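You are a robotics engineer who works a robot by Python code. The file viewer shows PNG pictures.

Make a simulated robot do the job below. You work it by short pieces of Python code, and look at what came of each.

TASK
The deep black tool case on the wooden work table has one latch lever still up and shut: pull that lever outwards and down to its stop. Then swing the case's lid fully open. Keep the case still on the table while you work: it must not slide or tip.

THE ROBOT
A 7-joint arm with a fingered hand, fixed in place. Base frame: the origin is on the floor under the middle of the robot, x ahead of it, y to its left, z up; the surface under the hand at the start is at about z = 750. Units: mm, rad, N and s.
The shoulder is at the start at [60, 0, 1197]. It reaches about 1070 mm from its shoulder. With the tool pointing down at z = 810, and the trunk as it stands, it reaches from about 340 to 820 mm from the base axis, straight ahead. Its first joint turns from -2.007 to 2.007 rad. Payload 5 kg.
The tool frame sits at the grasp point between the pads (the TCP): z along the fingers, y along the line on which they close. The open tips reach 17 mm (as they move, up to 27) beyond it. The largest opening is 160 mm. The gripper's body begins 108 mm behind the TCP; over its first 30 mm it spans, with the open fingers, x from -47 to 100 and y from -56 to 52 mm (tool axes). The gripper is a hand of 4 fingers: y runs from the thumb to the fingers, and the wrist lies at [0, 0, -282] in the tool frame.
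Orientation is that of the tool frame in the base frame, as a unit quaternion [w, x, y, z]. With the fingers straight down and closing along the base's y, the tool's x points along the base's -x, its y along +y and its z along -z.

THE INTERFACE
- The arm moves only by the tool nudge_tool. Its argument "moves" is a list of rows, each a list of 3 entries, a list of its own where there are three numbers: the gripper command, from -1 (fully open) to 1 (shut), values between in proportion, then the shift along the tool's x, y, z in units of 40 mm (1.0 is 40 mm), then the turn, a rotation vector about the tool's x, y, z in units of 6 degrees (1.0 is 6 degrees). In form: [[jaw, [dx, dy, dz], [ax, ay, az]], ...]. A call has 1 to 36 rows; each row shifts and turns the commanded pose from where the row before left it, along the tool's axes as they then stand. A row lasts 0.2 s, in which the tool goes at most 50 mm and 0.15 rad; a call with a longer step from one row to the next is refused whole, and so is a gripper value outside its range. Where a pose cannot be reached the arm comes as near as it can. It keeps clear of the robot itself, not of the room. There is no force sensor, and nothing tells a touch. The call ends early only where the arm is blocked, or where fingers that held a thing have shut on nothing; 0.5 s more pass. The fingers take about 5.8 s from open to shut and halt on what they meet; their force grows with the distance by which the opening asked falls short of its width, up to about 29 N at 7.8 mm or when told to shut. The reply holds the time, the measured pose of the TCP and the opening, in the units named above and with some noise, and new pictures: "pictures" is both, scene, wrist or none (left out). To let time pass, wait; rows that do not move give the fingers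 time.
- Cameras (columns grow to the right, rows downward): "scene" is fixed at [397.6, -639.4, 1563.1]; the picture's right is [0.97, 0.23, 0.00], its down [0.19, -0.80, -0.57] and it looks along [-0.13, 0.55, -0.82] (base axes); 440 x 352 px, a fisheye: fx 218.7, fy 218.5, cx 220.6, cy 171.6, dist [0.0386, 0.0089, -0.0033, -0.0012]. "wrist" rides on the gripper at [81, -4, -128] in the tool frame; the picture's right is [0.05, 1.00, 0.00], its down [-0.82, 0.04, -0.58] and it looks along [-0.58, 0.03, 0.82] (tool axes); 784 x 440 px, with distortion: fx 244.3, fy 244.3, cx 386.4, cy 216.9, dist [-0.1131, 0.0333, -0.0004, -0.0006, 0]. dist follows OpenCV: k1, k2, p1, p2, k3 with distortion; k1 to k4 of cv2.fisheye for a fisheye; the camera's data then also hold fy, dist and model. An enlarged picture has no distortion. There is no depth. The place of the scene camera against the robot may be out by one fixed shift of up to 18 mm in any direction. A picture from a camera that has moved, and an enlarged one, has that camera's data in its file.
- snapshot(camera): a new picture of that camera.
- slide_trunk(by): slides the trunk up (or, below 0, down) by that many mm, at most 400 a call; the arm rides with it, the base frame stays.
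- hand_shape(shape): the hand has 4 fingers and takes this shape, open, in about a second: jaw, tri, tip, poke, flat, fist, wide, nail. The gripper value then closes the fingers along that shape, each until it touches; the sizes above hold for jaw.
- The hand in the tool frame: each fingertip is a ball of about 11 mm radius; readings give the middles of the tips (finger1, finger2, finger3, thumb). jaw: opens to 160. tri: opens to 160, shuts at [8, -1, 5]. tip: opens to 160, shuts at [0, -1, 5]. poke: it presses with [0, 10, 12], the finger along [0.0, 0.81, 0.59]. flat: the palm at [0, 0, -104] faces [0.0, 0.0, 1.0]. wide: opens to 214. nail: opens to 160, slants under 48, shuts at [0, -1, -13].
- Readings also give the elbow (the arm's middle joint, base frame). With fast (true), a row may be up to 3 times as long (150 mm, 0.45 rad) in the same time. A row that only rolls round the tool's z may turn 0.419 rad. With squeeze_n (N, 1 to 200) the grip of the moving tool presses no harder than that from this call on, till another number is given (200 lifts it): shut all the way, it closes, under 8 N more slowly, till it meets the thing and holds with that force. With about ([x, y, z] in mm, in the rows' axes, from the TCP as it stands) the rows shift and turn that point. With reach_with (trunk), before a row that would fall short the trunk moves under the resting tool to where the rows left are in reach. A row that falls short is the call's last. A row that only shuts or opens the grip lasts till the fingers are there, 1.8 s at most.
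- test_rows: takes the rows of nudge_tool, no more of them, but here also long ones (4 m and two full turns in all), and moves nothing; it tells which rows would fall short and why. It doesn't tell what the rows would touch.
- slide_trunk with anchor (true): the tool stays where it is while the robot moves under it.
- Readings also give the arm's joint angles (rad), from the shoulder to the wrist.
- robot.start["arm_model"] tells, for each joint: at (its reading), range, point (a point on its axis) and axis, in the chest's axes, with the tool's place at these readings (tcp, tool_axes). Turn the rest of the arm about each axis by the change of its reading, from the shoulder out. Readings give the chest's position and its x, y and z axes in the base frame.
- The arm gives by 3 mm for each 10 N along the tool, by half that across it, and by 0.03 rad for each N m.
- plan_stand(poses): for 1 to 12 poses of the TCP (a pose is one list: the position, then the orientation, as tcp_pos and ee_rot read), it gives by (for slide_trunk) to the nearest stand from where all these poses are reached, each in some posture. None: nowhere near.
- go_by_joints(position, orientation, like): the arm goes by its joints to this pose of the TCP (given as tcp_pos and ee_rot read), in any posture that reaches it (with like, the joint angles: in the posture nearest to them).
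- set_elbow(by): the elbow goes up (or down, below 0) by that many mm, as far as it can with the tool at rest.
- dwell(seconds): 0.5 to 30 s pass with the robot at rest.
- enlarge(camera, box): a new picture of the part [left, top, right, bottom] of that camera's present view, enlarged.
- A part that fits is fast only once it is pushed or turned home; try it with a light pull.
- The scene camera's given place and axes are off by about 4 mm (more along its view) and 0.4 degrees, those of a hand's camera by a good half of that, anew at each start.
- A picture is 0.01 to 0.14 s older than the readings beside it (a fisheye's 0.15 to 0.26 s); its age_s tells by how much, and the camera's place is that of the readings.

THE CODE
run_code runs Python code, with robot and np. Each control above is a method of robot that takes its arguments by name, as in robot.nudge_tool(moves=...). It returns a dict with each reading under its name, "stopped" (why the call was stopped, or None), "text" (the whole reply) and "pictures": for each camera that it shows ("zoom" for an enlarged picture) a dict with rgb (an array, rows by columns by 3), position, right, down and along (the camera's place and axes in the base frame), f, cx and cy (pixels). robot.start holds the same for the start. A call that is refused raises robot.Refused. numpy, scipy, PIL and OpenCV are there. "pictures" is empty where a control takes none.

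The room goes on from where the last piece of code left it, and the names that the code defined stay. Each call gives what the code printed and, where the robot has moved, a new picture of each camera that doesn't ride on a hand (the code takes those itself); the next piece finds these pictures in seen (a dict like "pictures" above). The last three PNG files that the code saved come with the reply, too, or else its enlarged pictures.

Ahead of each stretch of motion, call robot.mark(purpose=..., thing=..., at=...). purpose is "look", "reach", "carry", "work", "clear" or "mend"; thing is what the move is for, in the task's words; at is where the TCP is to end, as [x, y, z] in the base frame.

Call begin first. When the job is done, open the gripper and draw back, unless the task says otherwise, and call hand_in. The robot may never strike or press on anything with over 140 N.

Request:
begin()

```text
The code runs in /workdir/runs/start0.
t: 0.0
tcp_pos: [592.8, -34.7, 1307.8]
ee_rot: [-0.001, 0.0, 1.0, 0.0]
finger_gap: 160.1
shape: jaw
fingertips: [[30.2, 89.8, 6.4], [0.2, 90.2, 7.3], [-30.3, 90.3, 6.3], [0.0, -92.1, 4.0]]
joint angles: [0.367, 0.284, 0.4, 1.328, -0.71, 1.881, -2.152]
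elbow: [195.4, -39.7, 1558.5]
trunk travel left (down, up): [-806.0, 184.0]
chest position: [-0.4, -0.5, 1196.8]
chest axes: [[1.0, 0.0, 0.0], [0.0, 1.0, -0.0001], [0.0, 0.0001, 1.0]]
at 0 s; pictures: scene
```

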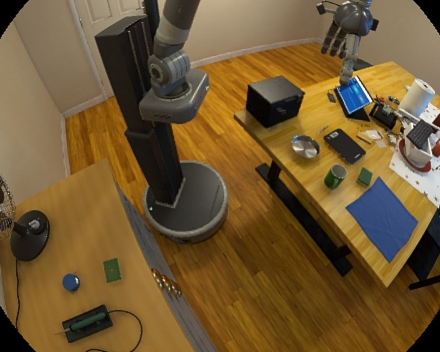

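```python
from PIL import Image
import json
print({k:(v if k not in('pictures',) else None) for k,v in robot.start.items()})
r=robot.snapshot(camera='wrist')
print(r['text'])
w0=r['pictures']['wrist']
print({k:v for k,v in w0.items() if k!='rgb'})
Image.fromarray(w0['rgb']).resize((1568,880),Image.LANCZOS).save('w0.png')
r=robot.enlarge(camera='scene',box=[230,60,320,140])
z0=r['pictures']['zoom']
print({k:v for k,v in z0.items() if k!='rgb'}, z0['rgb'].shape)
Image.fromarray(z0['rgb']).save('z0.png')
```

```text
{'stopped': None, 'text': 't: 0.0\ntcp_pos: [592.8, -34.7, 1307.8]\nee_rot: [-0.001, 0.0, 1.0, 0.0]\nfinger_gap: 160.1\nshape: jaw\nfingertips: [[30.2, 89.8, 6.4], [0.2, 90.2, 7.3], [-30.3, 90.3, 6.3], [0.0, -92.1, 4.0]]\njoint angles: [0.367, 0.284, 0.4, 1.328, -0.71, 1.881, -2.152]\nelbow: [195.4, -39.7, 1558.5]\ntrunk travel left (down, up): [-806.0, 184.0]\nchest position: [-0.4, -0.5, 1196.8]\nchest axes: [[1.0, 0.0, 0.0], [0.0, 1.0, -0.0001], [0.0, 0.0001, 1.0]]', 't': 0.0, 'tcp_pos': [592.8, -34.7, 1307.8], 'ee_rot': [-0.001, 0.0, 1.0, 0.0], 'finger_gap': 160.1, 'shape': 'jaw', 'fingertips': [[30.2, 89.8, 6.4], [0.2, 90.2, 7.3], [-30.3, 90.3, 6.3], [0.0, -92.1, 4.0]], 'joint angles': [0.367, 0.284, 0.4, 1.328, -0.71, 1.881, -2.152], 'elbow': [195.4, -39.7, 1558.5], 'trunk travel left (down, up)': [-806.0, 184.0], 'chest position': [-0.4, -0.5, 1196.8], 'chest axes': [[1.0, 0.0, 0.0], [0.0, 1.0, -0.0001], [0.0, 0.0001, 1.0]], 'pictures': None, 'arm_model': {'at': [0.36704, 0.28414, 0.39898, 1.3282, -0.71017, 1.88216, -2.15199], 'range': [[-1.95477, 1.95477], [-0.31416, 2.70526], [-2.56563, 2.56563], [0.03491, 2.56563], [-2.86234, 2.86234], [-2.86234, 2.86234], [-3.00197, 3.00197]], 'point': [[59.9, -0.1, -99.9], [59.9, -0.1, 0.1], [90.3, -11.7, 111.5], [199.3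, -37.2, 361.2], [326.0, -39.0, 398.0], [593.2, -33.8, 392.6], [593.2, -33.7, 322.6]], 'axis': [[0.0, 0.0001, -1.0], [0.3589, 0.9334, 0.0001], [0.2617, -0.1007, 0.9599], [-0.0174, 0.9939, 0.109], [0.9996, 0.0197, -0.0201], [0.4761, 0.7237, -0.4996], [0.0004, 0.0005, -1.0]], 'slides': [False, False, False, False, False, False, False], 'tcp': [593.3, -33.6, 110.9], 'tool_axes': [[-1.0, 0.0007, -0.0004], [0.0007, 1.0, 0.0005], [0.0004, 0.0005, -1.0]]}}
taken
{'position': array([ 512.7,  -37.1, 1436.4]), 'right': array([-5.150e-02,  9.987e-01,  2.000e-04]), 'down': array([0.815 , 0.0419, 0.5779]), 'along': array([ 0.5771,  0.0298, -0.8162]), 'f': 244.3, 'cx': 386.4, 'cy': 216.9, 'fy': 244.3, 'dist': array([-0.1131,  0.0333, -0.0004, -0.0006,  0.    ]), 'model': 'radial', 'age_s': 0.025}
{'position': array([ 397.6, -639.4, 1563.1]), 'right': array([0.9741, 0.2262, 0.    ]), 'down': array([ 0.1866, -0.8033, -0.5656]), 'along': array([-0.128 ,  0.5509, -0.8247]), 'f': 908.7, 'cx': -39.6, 'cy': 555.4, 'age_s': 0.222} (440, 440, 3)
at 0 s; pictures: w0.png, z0.png
```

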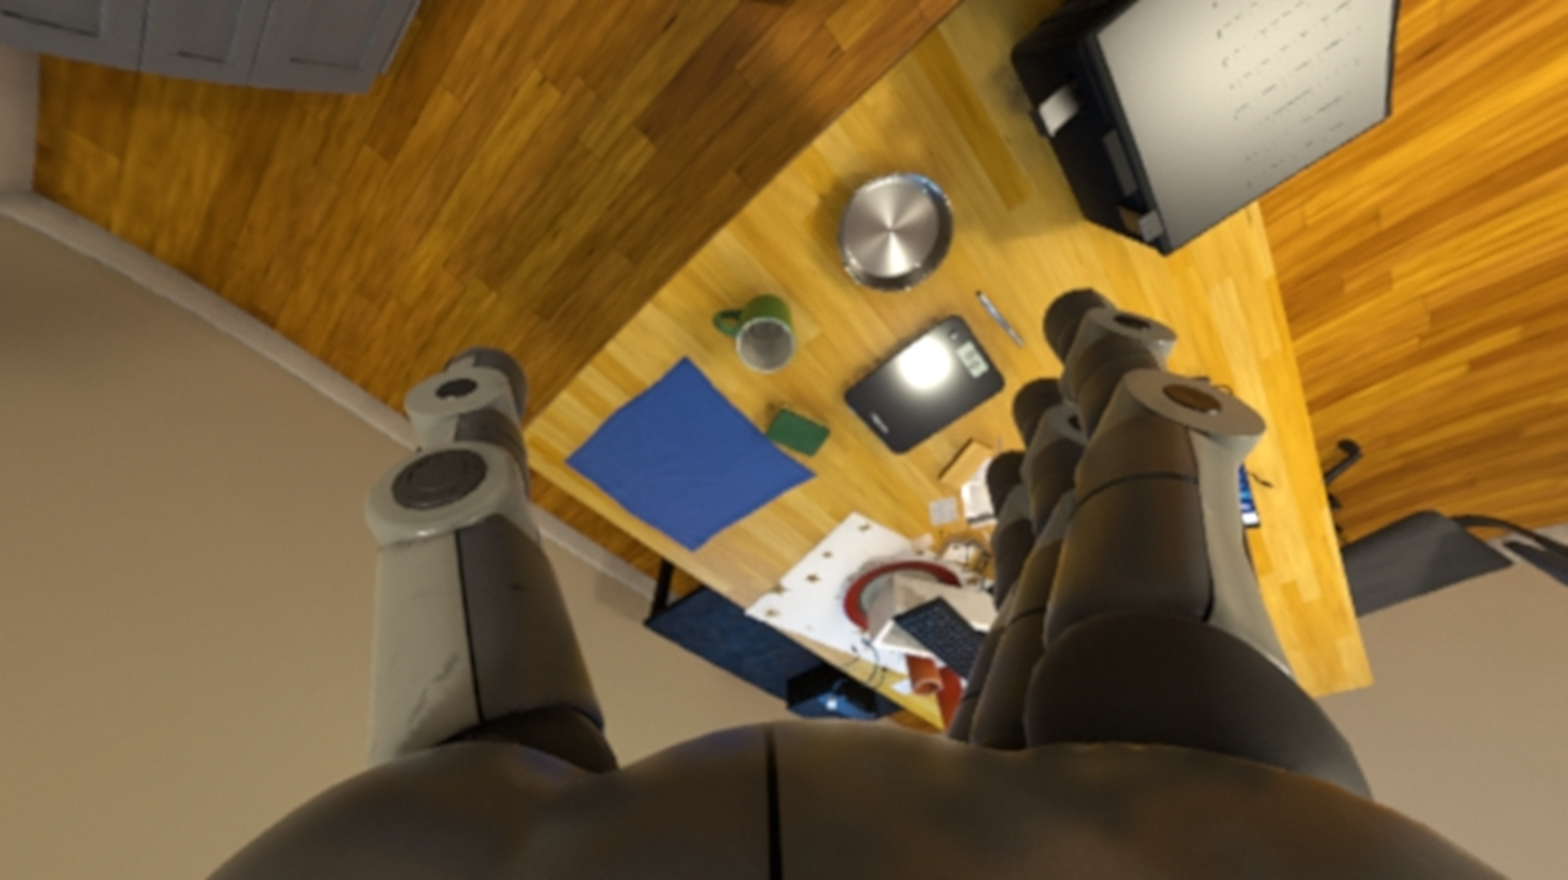

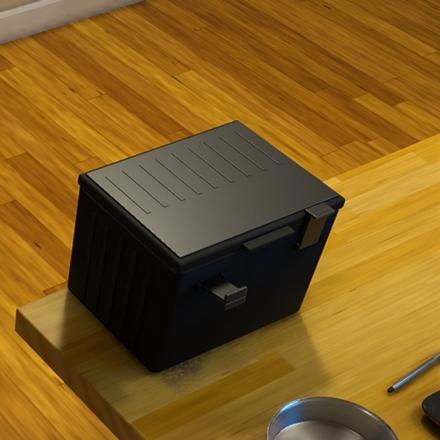

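```python
def zoom(cam,box,name,scale=2):
    r=robot.enlarge(camera=cam,box=box)
    z=r['pictures']['zoom']
    im=Image.fromarray(z['rgb']); im=im.resize((im.width*scale,im.height*scale),Image.BICUBIC)
    a=np.asarray(im)/255.
    Image.fromarray((255*a**0.65).astype(np.uint8)).save(name)
    print(name,{k:v for k,v in z.items() if k!='rgb'}, z['rgb'].shape)
    return z
z1=zoom('scene',[243,70,309,136],'z1.png')
z2=zoom('scene',[272,87,308,123],'z2.png')
z3=zoom('wrist',[490,0,640,140],'z3.png')
```

```text
z1.png {'position': array([ 397.6, -639.4, 1563.1]), 'right': array([0.9741, 0.2262, 0.    ]), 'down': array([ 0.1866, -0.8033, -0.5656]), 'along': array([-0.128 ,  0.5509, -0.8247]), 'f': 1224.5, 'cx': -122.4, 'cy': 641.7, 'age_s': 0.222} (440, 440, 3)
z2.png {'position': array([ 397.6, -639.4, 1563.1]), 'right': array([0.9741, 0.2262, 0.    ]), 'down': array([ 0.1866, -0.8033, -0.5656]), 'along': array([-0.128 ,  0.5509, -0.8247]), 'f': 1641.4, 'cx': -340.0, 'cy': 757.6, 'age_s': 0.222} (440, 440, 3)
z3.png {'position': array([ 512.7,  -37.1, 1436.4]), 'right': array([-5.150e-02,  9.987e-01,  2.000e-04]), 'down': array([0.815 , 0.0419, 0.5779]), 'along': array([ 0.5771,  0.0298, -0.8162]), 'f': 675.2, 'cx': -144.4, 'cy': 662.5, 'age_s': 0.025} (443, 784, 3)
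at 0 s; pictures: z1.png, z2.png, z3.png
```

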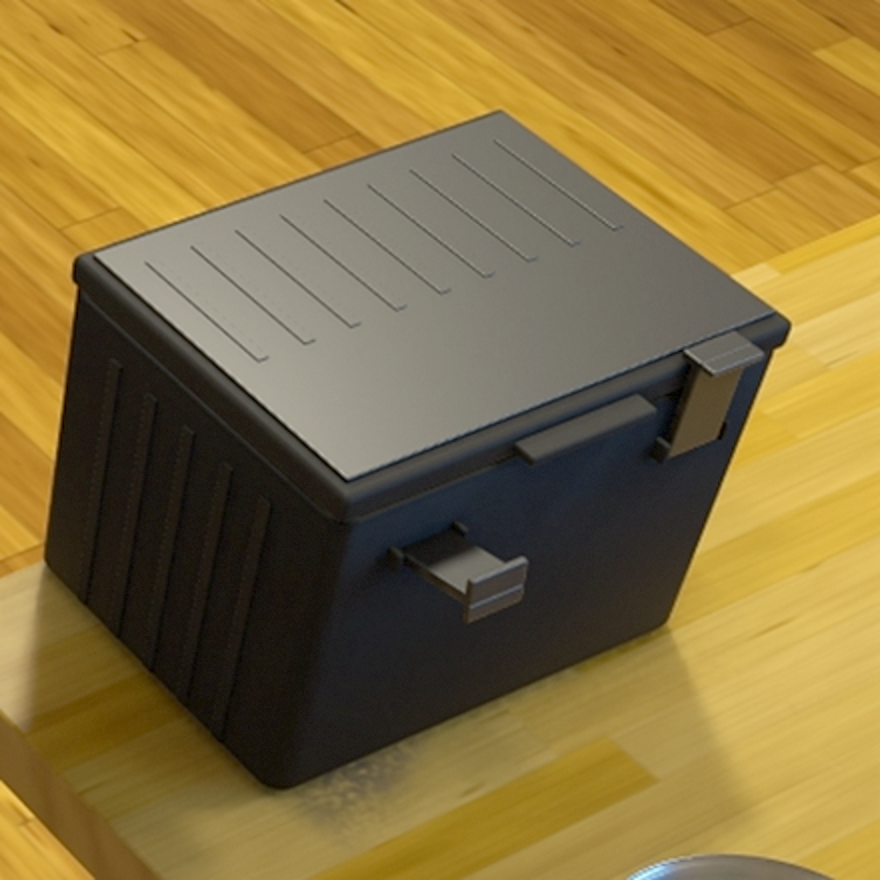

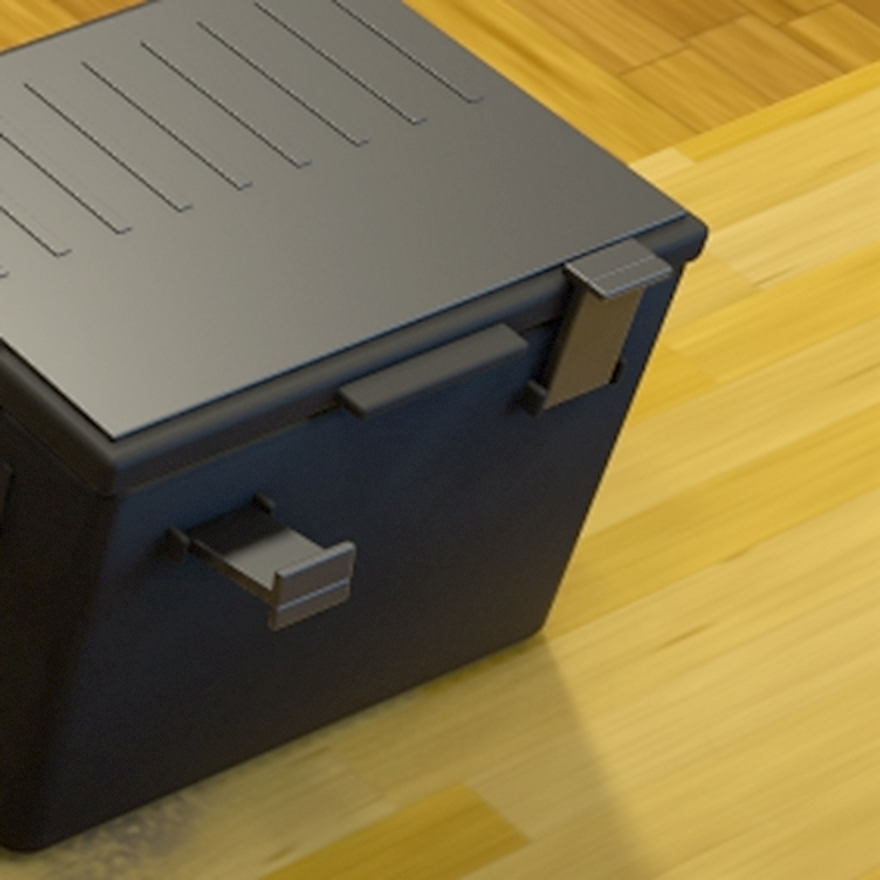

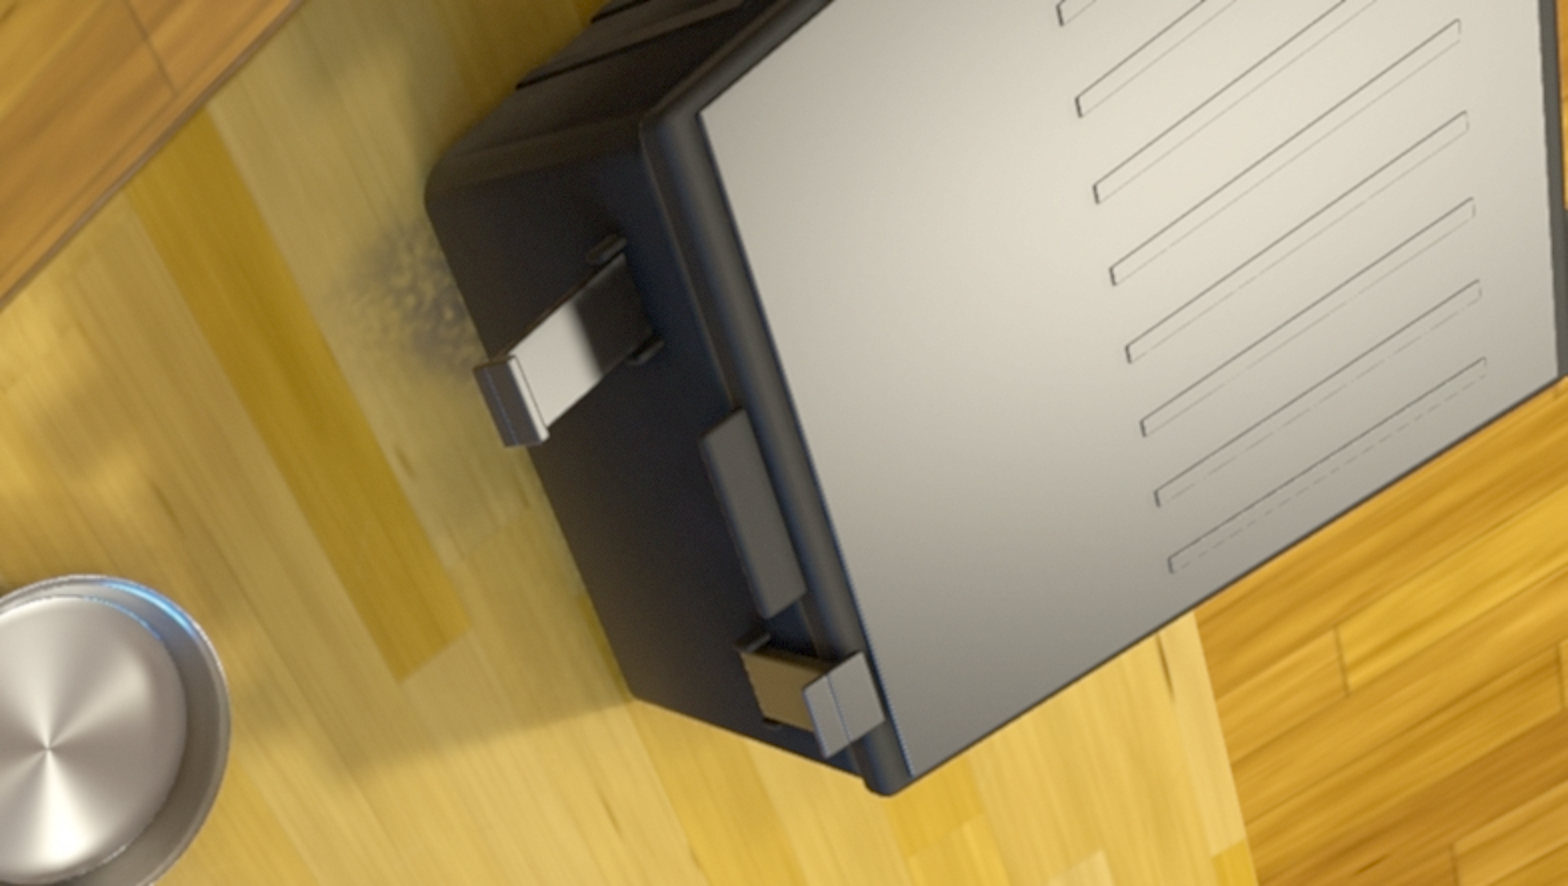

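```python
np.set_printoptions(precision=1,suppress=True)
def ray(z,p,s=2):
    u=(p[0]+.5)/s-.5; v=(p[1]+.5)/s-.5
    d=np.array(z['along'])+np.array(z['right'])*(u-z['cx'])/z['f']+np.array(z['down'])*(v-z['cy'])/z['f']
    return np.array(z['position'],float),d/np.linalg.norm(d)
def tri(*rs):
    A=np.zeros((3,3));b=np.zeros(3)
    for o,d in rs:
        M=np.eye(3)-np.outer(d,d);A+=M;b+=M@o
    p=np.linalg.solve(A,b)
    return p,[float(np.linalg.norm(np.cross(p-o,d))) for o,d in rs]
def onz(r,h):
    o,d=r;return o+d*(h-o[2])/d[2]
P={}
for n,(za,a,b) in dict(FL=(z2,(114,438),(699,112)),FR=(z2,(686,213),(914,775)),BR=(z1,(500,111),(1557,376)),botR=(z2,(543,632),(634,697)),
  tabOL=(z2,(358,408),(701,438)),tabOR=(z2,(527,343),(768,618)),tabIL=(z2,(339,389),(742,407)),tabIR=(z2,(503,323),(805,592)),
  lIL=(z2,(565,265),(863,651)),lIR=(z2,(634,239),(884,721)),lOR=(z2,(671,269),(826,756)),lOL=(z2,(603,295),(804,687)),
  oTL=(z2,(277,574),(513,357)),oTR=(z2,(354,545),(545,440)),oBL=(z2,(274,629),(475,370)),oBR=(z2,(348,599),(507,446)),
  pivL=(z2,(532,395),(742,648)),opL=(z2,(178,538),(592,255)),opR=(z2,(268,503),(636,357))).items():
    p,e=tri(ray(za,a),ray(z3,b));P[n]=p;print(n,p,np.round(e,1))
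print('BL',onz(ray(z1,(93,253)),P['FL'][2]))
for q in [(346,479),(775,313),(500,111),(93,253)]: print(onz(ray(z1,q),P['FL'][2]))
for q in [(668,626),(280,790),(45,562)]: print(onz(ray(z1,q),750))
```

```text
FL [441.1 242.9 916.2] [3.6 3.6]
FR [616.8 418.2 904.8] [3.6 3.6]
BR [487.4 549.3 909.4] [3.6 3.6]
botR [621.4 410.  734.7] [3.6 3.6]
tabOL [516.6 287.7 906. ] [2.3 2.3]
tabOR [568.  338.8 902.3] [3. 3.]
tabIL [509.  296.3 906.3] [3.6 3.6]
tabIR [559.7 347.1 902.9] [3.4 3.4]
lIL [576.3 371.6 910.5] [3.7 3.7]
lIR [598.5 392.9 909.2] [3.7 3.7]
lOR [610.8 378.1 909.5] [3.2 3.2]
lOL [588.5 356.3 911.5] [3.5 3.5]
oTL [498.9 226.3 887.2] [3.2 3.2]
oTR [521.2 246.6 886.5] [3.6 3.6]
oBL [502.6 223.9 868.2] [3.3 3.3]
oBR [524.  243.2 868.5] [3.8 3.8]
pivL [580.  356.7 870.9] [1.5 1.5]
opL [469.7 244.9 880.4] [1.8 1.8]
opR [495.9 272.2 877.9] [2.6 2.6]
BL [317.8 375.4 916.2]
[443.6 241.1 916.2]
[616.8 398.7 916.2]
[489.5 533.9 916.2]
[317.8 375.4 916.2]
[620.9 389.1 750. ]
[446.7 231.7 750. ]
[313.6 367.  750. ]
at 0 s; pictures: none, as the robot has not moved
```

```python
z4=zoom('scene',[310,0,390,90],'z4.png')
z5=zoom('scene',[310,120,440,290],'z5.png')
z6=zoom('wrist',[250,130,530,290],'z6.png')
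```

```text
z4.png {'position': array([ 397.6, -639.4, 1563.1]), 'right': array([1. , 0.2, 0. ]), 'down': array([ 0.2, -0.8, -0.6]), 'along': array([-0.1,  0.6, -0.8]), 'f': 524.1, 'cx': -221.0, 'cy': 655.0, 'age_s': 0.222} (440, 440, 3)
z5.png {'position': array([ 397.6, -639.4, 1563.1]), 'right': array([1. , 0.2, 0. ]), 'down': array([ 0.2, -0.8, -0.6]), 'along': array([-0.1,  0.6, -0.8]), 'f': 351.9, 'cx': -150.1, 'cy': 122.4, 'age_s': 0.222} (440, 440, 3)
z6.png {'position': array([ 512.7,  -37.1, 1436.4]), 'right': array([-0.1,  1. ,  0. ]), 'down': array([0.8, 0. , 0.6]), 'along': array([ 0.6,  0. , -0.8]), 'f': 643.7, 'cx': 380.7, 'cy': 240.8, 'age_s': 0.025} (443, 784, 3)
at 0 s; pictures: z4.png, z5.png, z6.png
```

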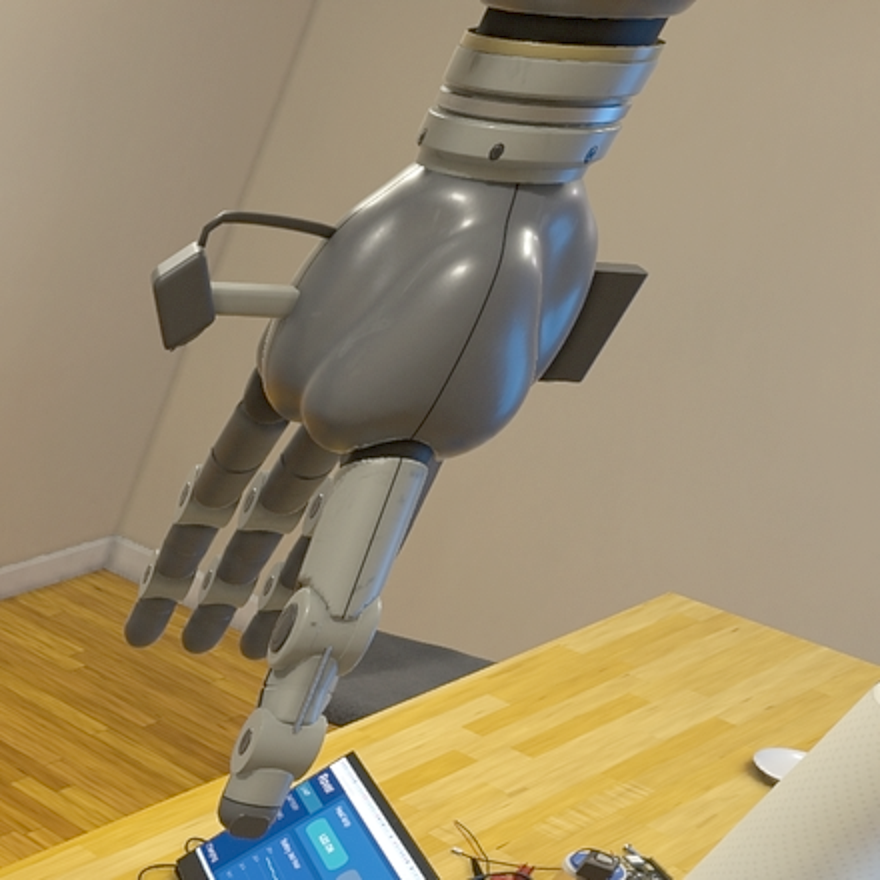

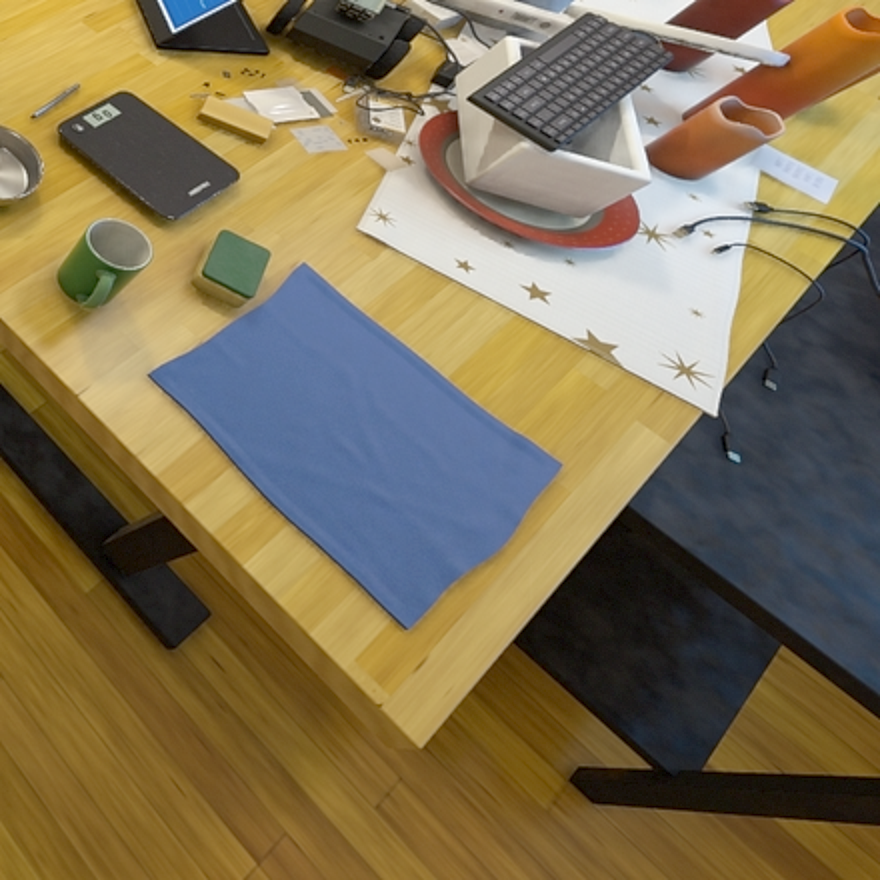

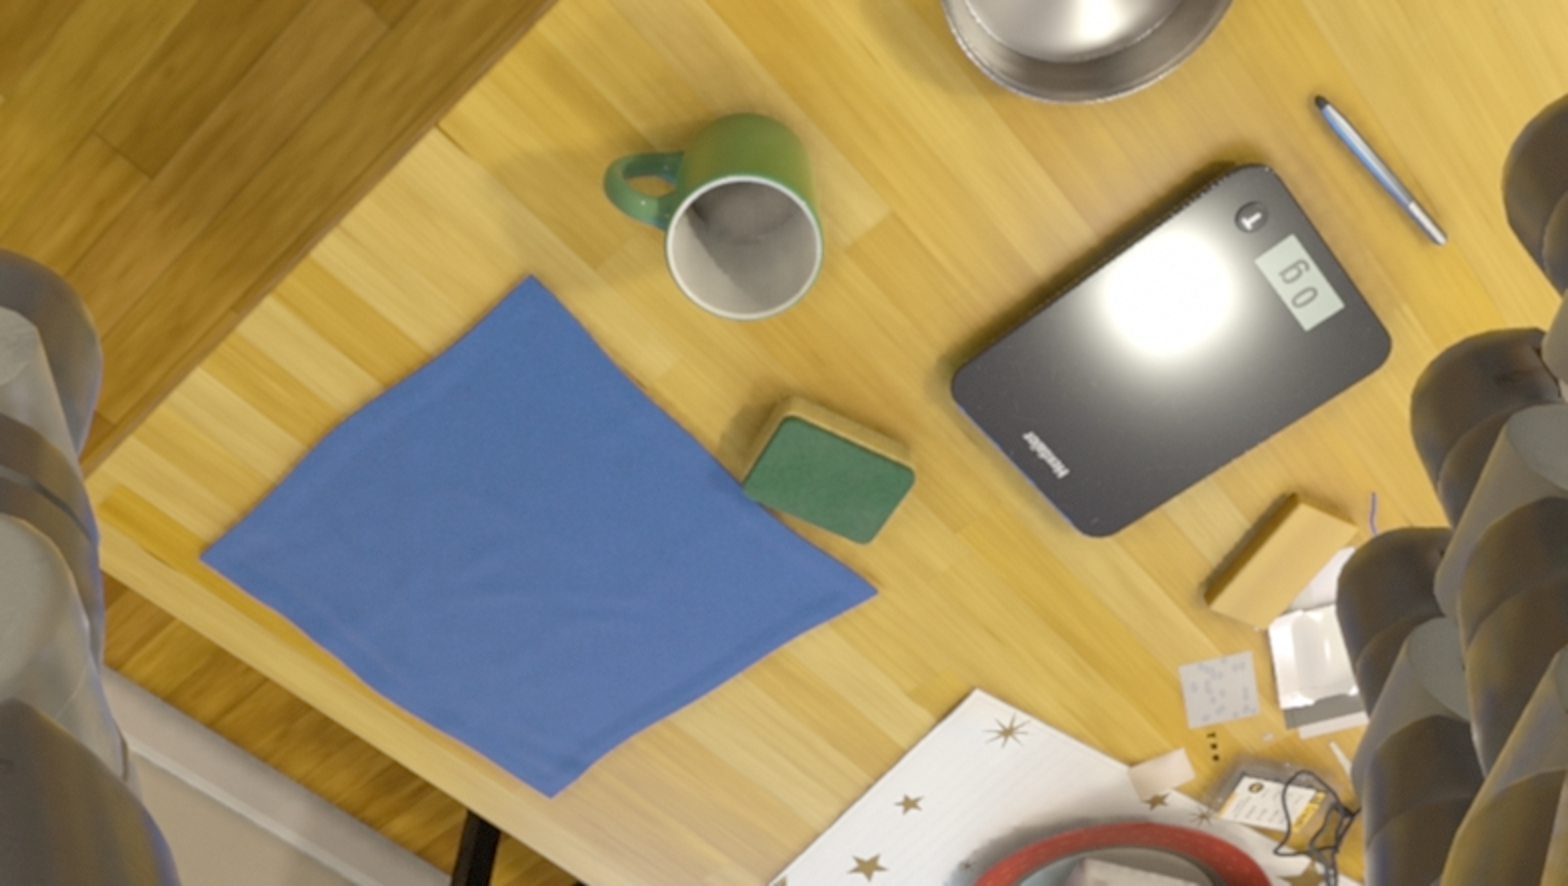

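```python
from scipy.spatial.transform import Rotation as Rot
from scipy.optimize import least_squares
def q2R(q): return Rot.from_quat([q[1],q[2],q[3],q[0]]).as_matrix()
def R2q(R):
    q=Rot.from_matrix(R).as_quat(); return [float(q[3]),float(q[0]),float(q[1]),float(q[2])]
S0=robot.start; R0=q2R(S0['ee_rot']); p0=np.array(S0['tcp_pos'])
tips0=[p0+R0@np.array(t) for t in S0['fingertips']]
corr=dict(FL=(z2,(114,438),z3,(699,112)),FR=(z2,(686,213),z3,(914,775)),BR=(z1,(500,111),z3,(1557,376)),botR=(z2,(543,632),z3,(634,697)),
  tabOR=(z2,(527,343),z3,(768,618)),tabIL=(z2,(339,389),z3,(742,407)),tabIR=(z2,(503,323),z3,(805,592)),
  lIL=(z2,(565,265),z3,(863,651)),lIR=(z2,(634,239),z3,(884,721)),lOR=(z2,(671,269),z3,(826,756)),lOL=(z2,(603,295),z3,(804,687)),
  oTL=(z2,(277,574),z3,(513,357)),oTR=(z2,(354,545),z3,(545,440)),oBL=(z2,(274,629),z3,(475,370)),oBR=(z2,(348,599),z3,(507,446)),
  c1=(z5,(149,375),z6,(531,275)),c2=(z5,(303,263),z6,(878,593)),c3=(z5,(562,464),z6,(551,797)),c4=(z5,(408,629),z6,(200,558)),
  m1=(z5,(357,228),z6,(976,688)),s1=(z5,(382,217),z6,(1007,731)),s2=(z5,(464,265),z6,(908,803)),s3=(z5,(536,293),z6,(867,866)),
  w1=(z1,(656,779),z3,(401,682)),w2=(z1,(611,738),z3,(470,630)))
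def rs(z,p,x,s=2):
    o,d=ray(z,p,s);return o+x[0:3],Rot.from_rotvec(x[3:6]).apply(d)
def rw(z,p,x,s=2):
    o,d=ray(z,p,s);C=np.array([z['right'],z['down'],z['along']]).T
    return o+C@x[6:9],C@Rot.from_rotvec(x[9:12]).apply(C.T@d)
def res(x,show=False):
    r=list(x[0:3]/10)+list(x[3:6]/0.005)+list(x[6:9]/2)+list(x[9:12]/0.003)
    Q={}
    for n,(za,a,zb,b) in corr.items():
        r1=rs(za,a,x);r2=rw(zb,b,x);nn=np.cross(r1[1],r2[1]);nn/=np.linalg.norm(nn)
        e=nn@(r1[0]-r2[0]);r.append(e/1.0);Q[n]=tri(r1,r2)[0]
        if show: print(n,Q[n],round(e,1))
    for n in ['FL','FR','BR']: r.append((Q[n][2]-x[12])/1.)
    for n in ['c1','c2','c3','c4','m1','s1','s2','s3']: r.append((Q[n][2]-1.5-x[13])/2)
    for n in ['w1','w2']: r.append((Q[n][2]-x[13])/2)
    r.append((x[13]-750)/5)
    for t,p in zip(tips0,[(146,626),(203,632),(260,638),(246,812)]):
        o,d=rs(z4,p,x);e=np.cross(t-o,d);r+=list(e/1.5)
        if show: print('tip',e)
    Q['BL']=onz(rs(z1,(93,253),x),x[12])
    e=Q['FL']+Q['BR']-Q['FR']-Q['BL'];r+=list(e[:2]/1.5)
    if show: print(Q['BL'],e);return Q
    return np.array(r)
x=np.zeros(14);x[12]=910;x[13]=750
sol=least_squares(res,x,x_scale=[1]*3+[.001]*3+[1]*3+[.001]*3+[1,1]);X=sol.x
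print(X[:3],X[3:6]*57.3,X[6:9],X[9:12]*57.3,X[12:],sol.cost)
Q=res(X,True)
```

```text
[-4.3  0.2 -3.3] [ 0.4 -0.2  0.1] [-0.7 -0.   2. ] [ 0. -0.  0.] [921.9 750.1] 14.090139600033229
FL [439.8 239.4 922.4] 0.1
FR [611.4 402.7 920.8] -0.5
BR [485.2 536.2 921.1] 1.8
botR [616.6 397.4 752.4] -0.9
tabOR [564.5 329.1 914.5] 0.9
tabIL [506.8 289.9 915.5] -0.0
tabIR [556.4 337.3 914.9] 0.3
lIL [572.4 360.1 923.6] -0.4
lIR [593.9 379.5 923.7] -0.6
lOR [605.8 364.9 924.2] 0.2
lOL [584.3 345.  924.7] -0.2
oTL [497.1 221.9 895.4] 0.4
oTR [519.  241.2 895.6] -0.4
oBL [500.7 219.4 876.7] 0.2
oBR [521.7 237.9 877.9] -0.8
c1 [ 856.  -155.   751.7] -0.4
c2 [1086.7   72.2  750.3] 1.2
c3 [1306.7 -162.7  752.9] -0.4
c4 [1078.  -389.5  752.7] 0.5
m1 [1173.9  153.2  751.9] -1.4
s1 [1214.7  182.4  753.3] 0.2
s2 [1299.3  117.7  752.9] -0.4
s3 [1381.9   93.6  749.3] 0.2
w1 [615.3 288.5 749.4] 1.1
w2 [593.1 312.5 749. ] -0.3
tip [ 0.9 -0.4 -0.4]
tip [ 1.6 -0.6 -0.3]
tip [0.6 0.  0.6]
tip [-2.1  1.1  0.5]
[313.6 374.7 921.9] [ 0.1 -1.8  0.8]
at 0 s; pictures: none, as the robot has not moved
```

```python
U=(Q['FR']-Q['FL'])+(Q['BR']-Q['BL']);U[2]=0;U/=np.linalg.norm(U)
N=np.array([U[1],-U[0],0]);Z=np.array([0,0,1.])
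O=(Q['FL']+Q['FR'])/2;O[2]=0
def tc(p): return np.array([(p-O)@U,(p-O)@N,p[2]])
def fc(u,n,z): return O+u*U+n*N+z*Z
print(np.degrees(np.arctan2(U[1],U[0])),O)
for n in Q: print(n,tc(Q[n]))
z7=zoom('scene',[290,92,306,108],'z7.png')
z8=zoom('wrist',[548,88,598,132],'z8.png')
z9=zoom('wrist',[508,30,568,80],'z9.png')
```

```text
43.42926557974837 [525.6 321.    0. ]
FL [-118.4    0.4  922.4]
FR [118.4  -0.4 920.8]
BR [ 118.6 -184.   921.1]
botR [118.6   7.1 752.4]
tabOR [ 33.8  20.9 914.5]
tabIL [-35.    9.7 915.5]
tabIR [ 33.6   9.3 914.9]
lIL [ 60.9   3.8 923.6]
lIR [ 89.8   4.5 923.7]
lOR [ 88.4  23.2 924.2]
lOL [ 59.1  22.9 924.7]
oTL [-88.9  52.4 895.4]
oTR [-59.7  53.5 895.6]
oBL [-87.9  56.7 876.7]
oBR [-59.9  57.7 877.9]
c1 [-87.3 572.8 751.7]
c2 [236.5 566.4 750.3]
c3 [234.7 888.3 752.9]
c4 [-87.3 895.7 752.7]
m1 [355.4 567.6 751.9]
s1 [405.1 574.4 753.3]
s2 [422.1 679.6 752.9]
s3 [465.5 753.8 749.3]
w1 [ 42.8  85.3 749.4]
w2 [ 43.2  52.6 749. ]
BL [-117.1 -184.7  921.9]
z7.png {'position': array([ 397.6, -639.4, 1563.1]), 'right': array([1. , 0.2, 0. ]), 'down': array([ 0.2, -0.8, -0.6]), 'along': array([-0.1,  0.6, -0.8]), 'f': 1641.4, 'cx': -406.0, 'cy': 799.3, 'age_s': 0.222} (440, 440, 3)
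z8.png {'position': array([ 512.7,  -37.1, 1436.4]), 'right': array([-0.1,  1. ,  0. ]), 'down': array([0.8, 0. , 0.6]), 'along': array([ 0.6,  0. , -0.8]), 'f': 2108.8, 'cx': -1353.8, 'cy': 1220.7, 'age_s': 0.025} (443, 784, 3)
z9.png {'position': array([ 512.7,  -37.1, 1436.4]), 'right': array([-0.1,  1. ,  0. ]), 'down': array([0.8, 0. , 0.6]), 'along': array([ 0.6,  0. , -0.8]), 'f': 1787.7, 'cx': -814.9, 'cy': 1506.5, 'age_s': 0.025} (443, 784, 3)
at 0 s; pictures: z7.png, z8.png, z9.png
```

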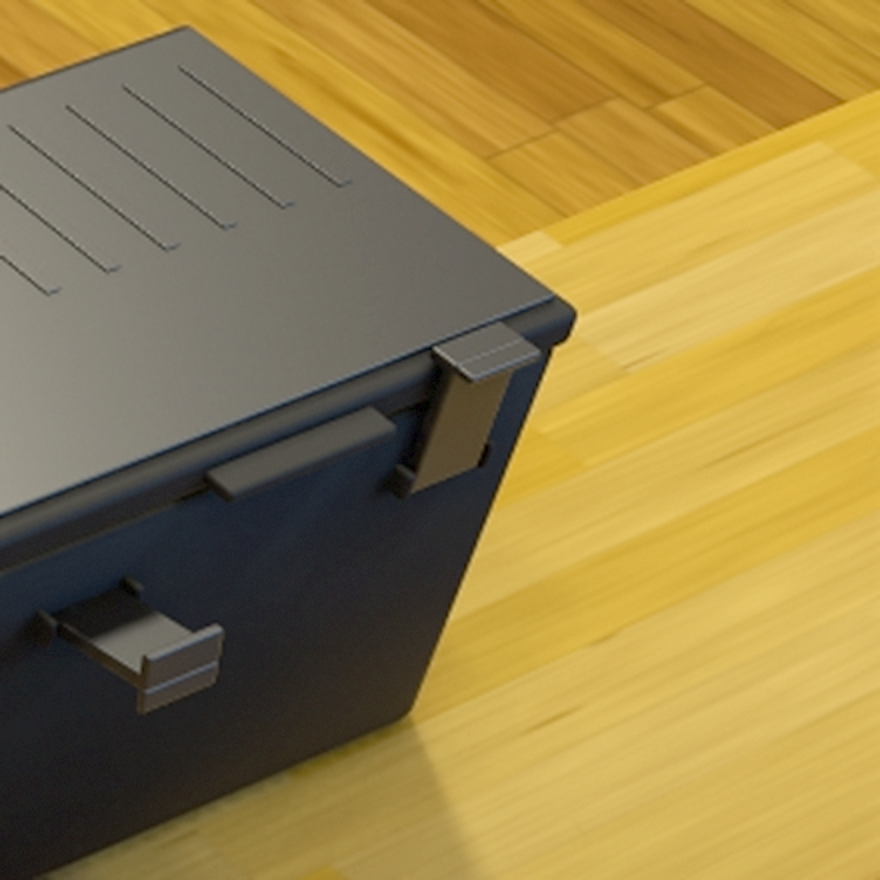

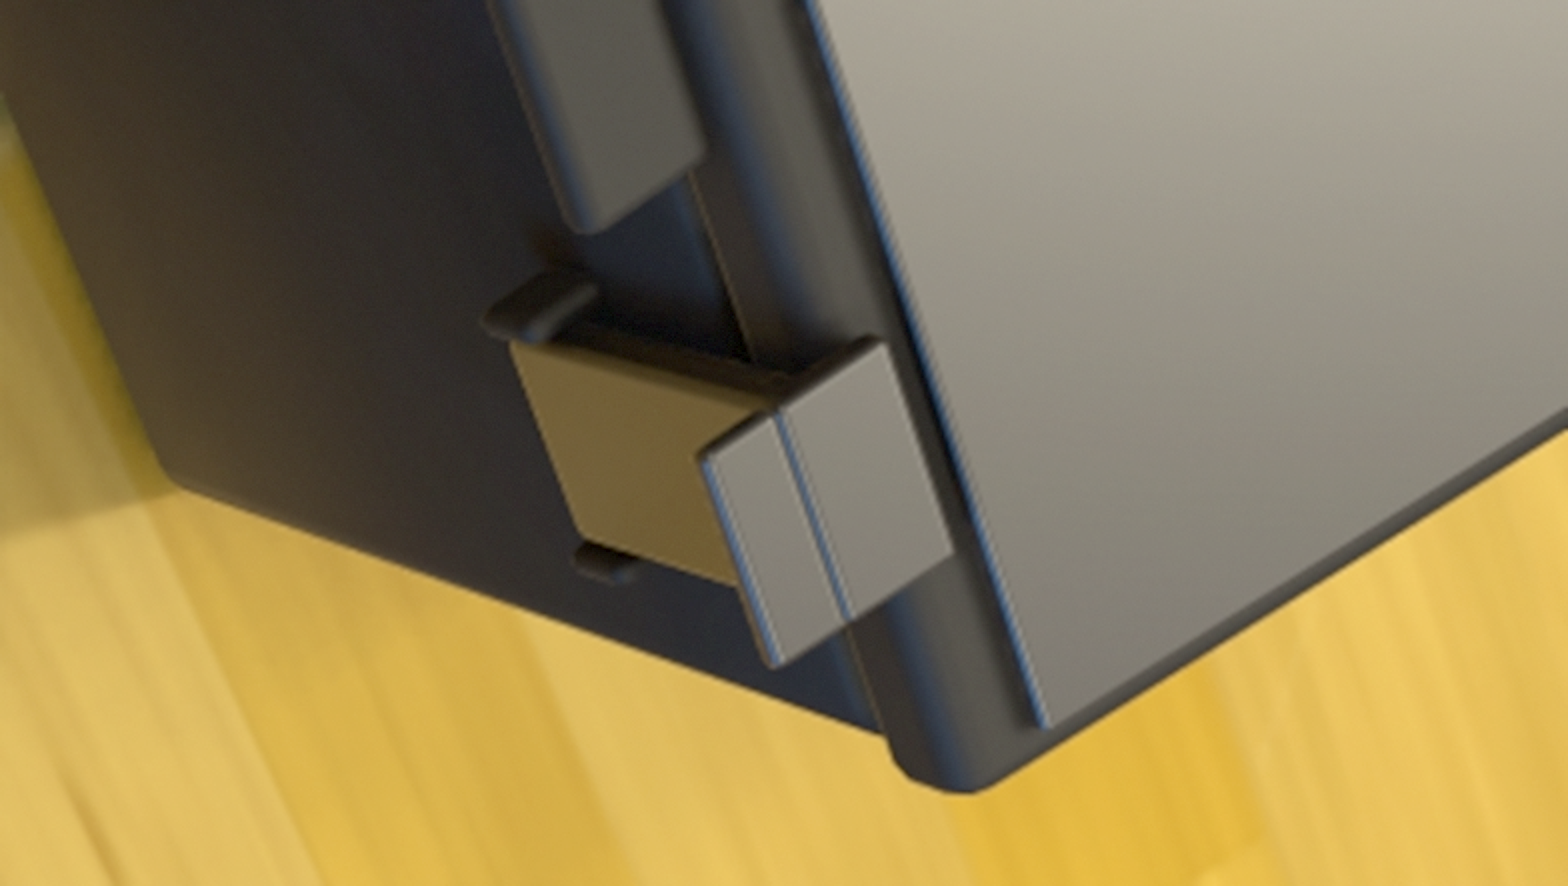

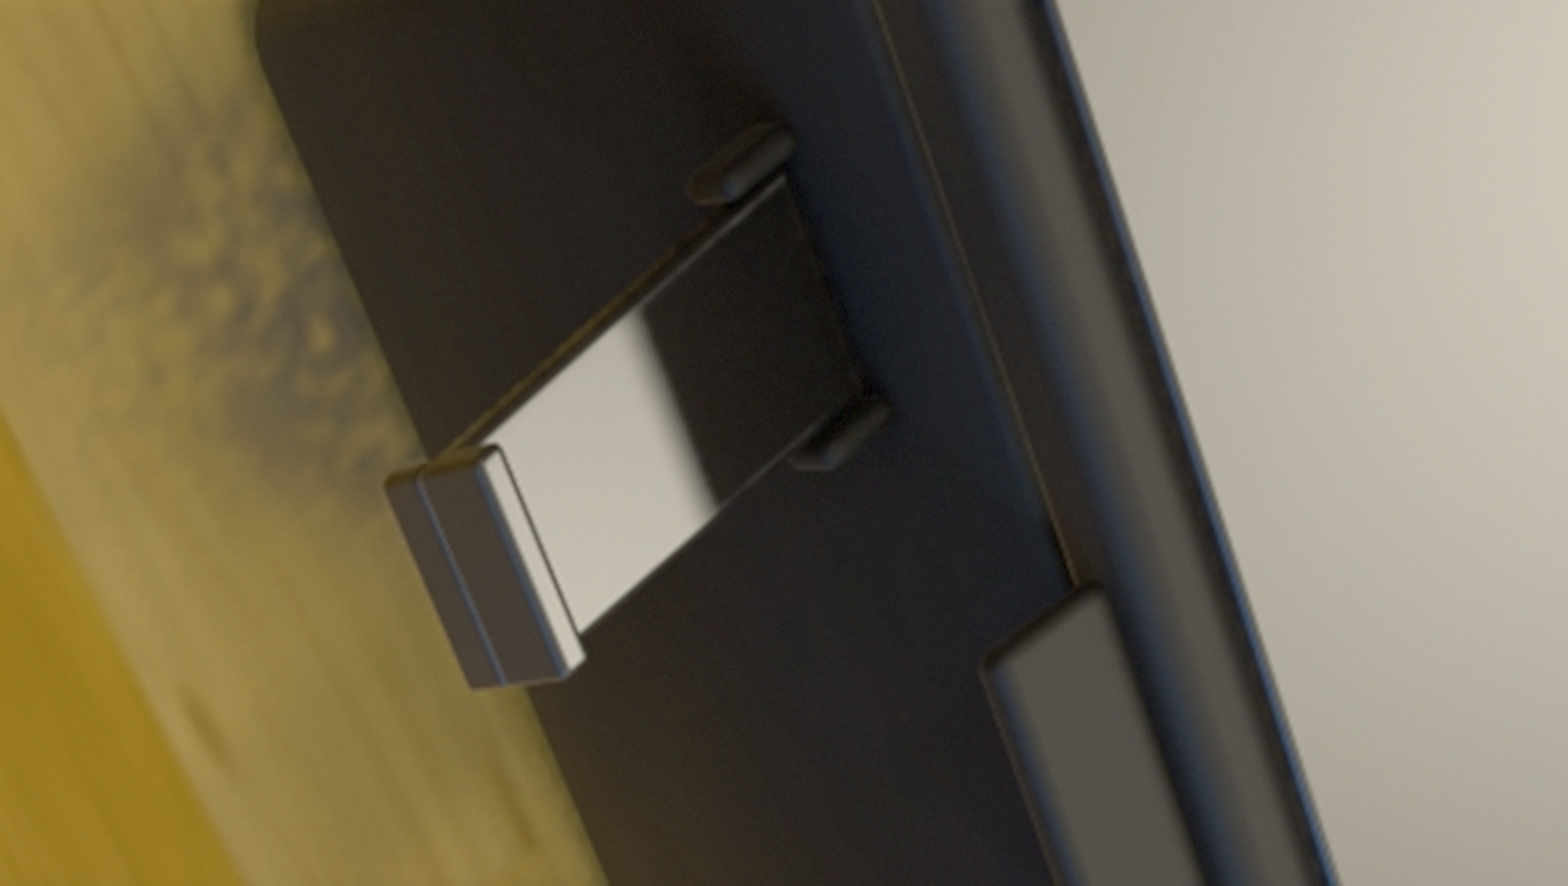

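```python
def onu(r,u):
    o,d=r;t=(u-(o-O)@U)/(d@U);return tc(o+d*t)
def onn(r,n):
    o,d=r;t=(n-(o-O)@N)/(d@N);return tc(o+d*t)
def T(za,a,zb,b):
    p,e=tri(rs(za,a,X),rw(zb,b,X));return tc(p),np.round(e,1)
print('lever foot outer L',T(z7,(411,493),z8,(510,345)))
print('lever foot outer R',T(z7,(478,464),z8,(584,540)))
print('head IL',T(z7,(433,348),z8,(884,343)),'IR',T(z7,(502,322),z8,(953,551)))
print('head OL',T(z7,(471,378),z8,(706,460)),'OR',T(z7,(539,350),z8,(779,667)))
print('seam L',T(z7,(457,367),z8,(778,412)))
print('lug L',T(z7,(400,480),z8,(535,305)))
print('open lug L',T(z7,(47,624),z9,(738,165)),'R',T(z7,(133,590),z9,(840,432)))
print('open head TL',T(z7,(146,660),z9,(487,457)),'TR',T(z7,(222,630),z9,(570,676)),'BL',T(z7,(142,713),z9,(387,485)),'BR',T(z7,(217,682),z9,(472,688)))
print('open plate inner edge',onu(rw(z9,(785,178),X),-89),onu(rw(z9,(487,440),X),-89))
print('open plate scene',onu(rs(z7,(60,622),X),-89),onu(rs(z7,(140,672),X),-89))
print('tab',T(z7,(207,474),z9,(1100,585)),T(z7,(228,493),z9,(987,664)),T(z7,(373,406),z8,(705,153)),T(z7,(395,424),z8,(592,232)))
for p in [(206,474),(205,484),(226,502),(228,492)]: print('tab left side',onu(rs(z7,p,X),-35))
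for p in [(346,479),(350,497),(349,520),(93,253),(78,257),(73,277),(80,288),(45,562),(280,790)]: print(p,'left side',onu(rs(z1,p,X),-126),onu(rs(z1,p,X),-123))
print('seam',[onn(rw(z9,(1000,380),X),n) for n in (5,7,9)],[onn(rs(z7,(100,538),X),n) for n in (5,7,9)])
a=z1['rgb']/255.
Image.fromarray((255*np.clip(a*2.5,0,1)**0.6).astype(np.uint8)).resize((1320,1320),Image.BICUBIC).save('a.png')
a=z2['rgb']/255.
Image.fromarray((255*np.clip(a*2.5,0,1)**0.6).astype(np.uint8)[80:340,20:380]).resize((1440,1040),Image.BICUBIC).save('b.png')
```

```text
lever foot outer L (array([ 62.3,  14.7, 874.9]), array([0.3, 0.3]))
lever foot outer R (array([ 90. ,  15.6, 876.8]), array([0.1, 0.1]))
head IL (array([ 61.1,   4.1, 923.7]), array([0.2, 0.2])) IR (array([ 88.9,   4.9, 924.4]), array([0.4, 0.4]))
head OL (array([ 60.9,  22.3, 923.6]), array([0.4, 0.4])) OR (array([ 88.8,  22.9, 924.7]), array([0.3, 0.3]))
seam L (array([ 61.4,  14.9, 923.2]), array([0.1, 0.1]))
lug L (array([ 55.7,  13.8, 881.8]), array([0.5, 0.5]))
open lug L (array([-93.4,  14.5, 883.4]), array([0.3, 0.3])) R (array([-58.3,  14.1, 882.7]), array([0.1, 0.1]))
open head TL (array([-88.3,  52.7, 894.3]), array([0.3, 0.3])) TR (array([-59.5,  53.9, 895.1]), array([0.2, 0.2])) BL (array([-88.3,  57.2, 877. ]), array([0.3, 0.3])) BR (array([-60.3,  58.5, 878.7]), array([0.3, 0.3]))
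open plate inner edge [-89.   11.7 885.3] [-89.   51.3 891.3]
open plate scene [-89.   15.3 883.3] [-89.   52.1 889.9]
tab (array([-33.9,   9. , 914.1]), array([0.1, 0.1])) (array([-35.6,  21.7, 915.4]), array([0.9, 0.9])) (array([ 33.2,  10.1, 915.7]), array([0.1, 0.1])) (array([ 32.9,  21.5, 916. ]), array([0.6, 0.6]))
tab left side [-35.    9.5 914.9]
tab left side [-35.   10.3 911.7]
tab left side [-35.   20.4 911.6]
tab left side [-35.  20. 915.]
(346, 479) left side [-126.     6.5  929.9] [-123.     3.7  926.9]
(350, 497) left side [-126.    11.   924.1] [-123.     8.2  921.1]
(349, 520) left side [-126.    13.5  914.5] [-123.    10.7  911.4]
(93, 253) left side [-126.  -173.7  930.8] [-123.  -177.4  927.8]
(78, 257) left side [-126.  -183.9  923.2] [-123.  -187.6  920.2]
(73, 277) left side [-126.  -185.7  912.4] [-123.  -189.5  909.3]
(80, 288) left side [-126.  -179.7  910.3] [-123.  -183.5  907.2]
(45, 562) left side [-126.  -180.2  758.1] [-123.  -183.9  754.3]
(280, 790) left side [-126.    12.   762.8] [-123.     9.2  759. ]
seam [array([-57.1,   5. , 899.6]), array([-58.7,   7. , 903.9]), array([-60.3,   9. , 908.2])] [array([-69.7,   5. , 901. ]), array([-72. ,   7. , 903.2]), array([-74.3,   9. , 905.4])]
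at 0 s; pictures: a.png, b.png
```

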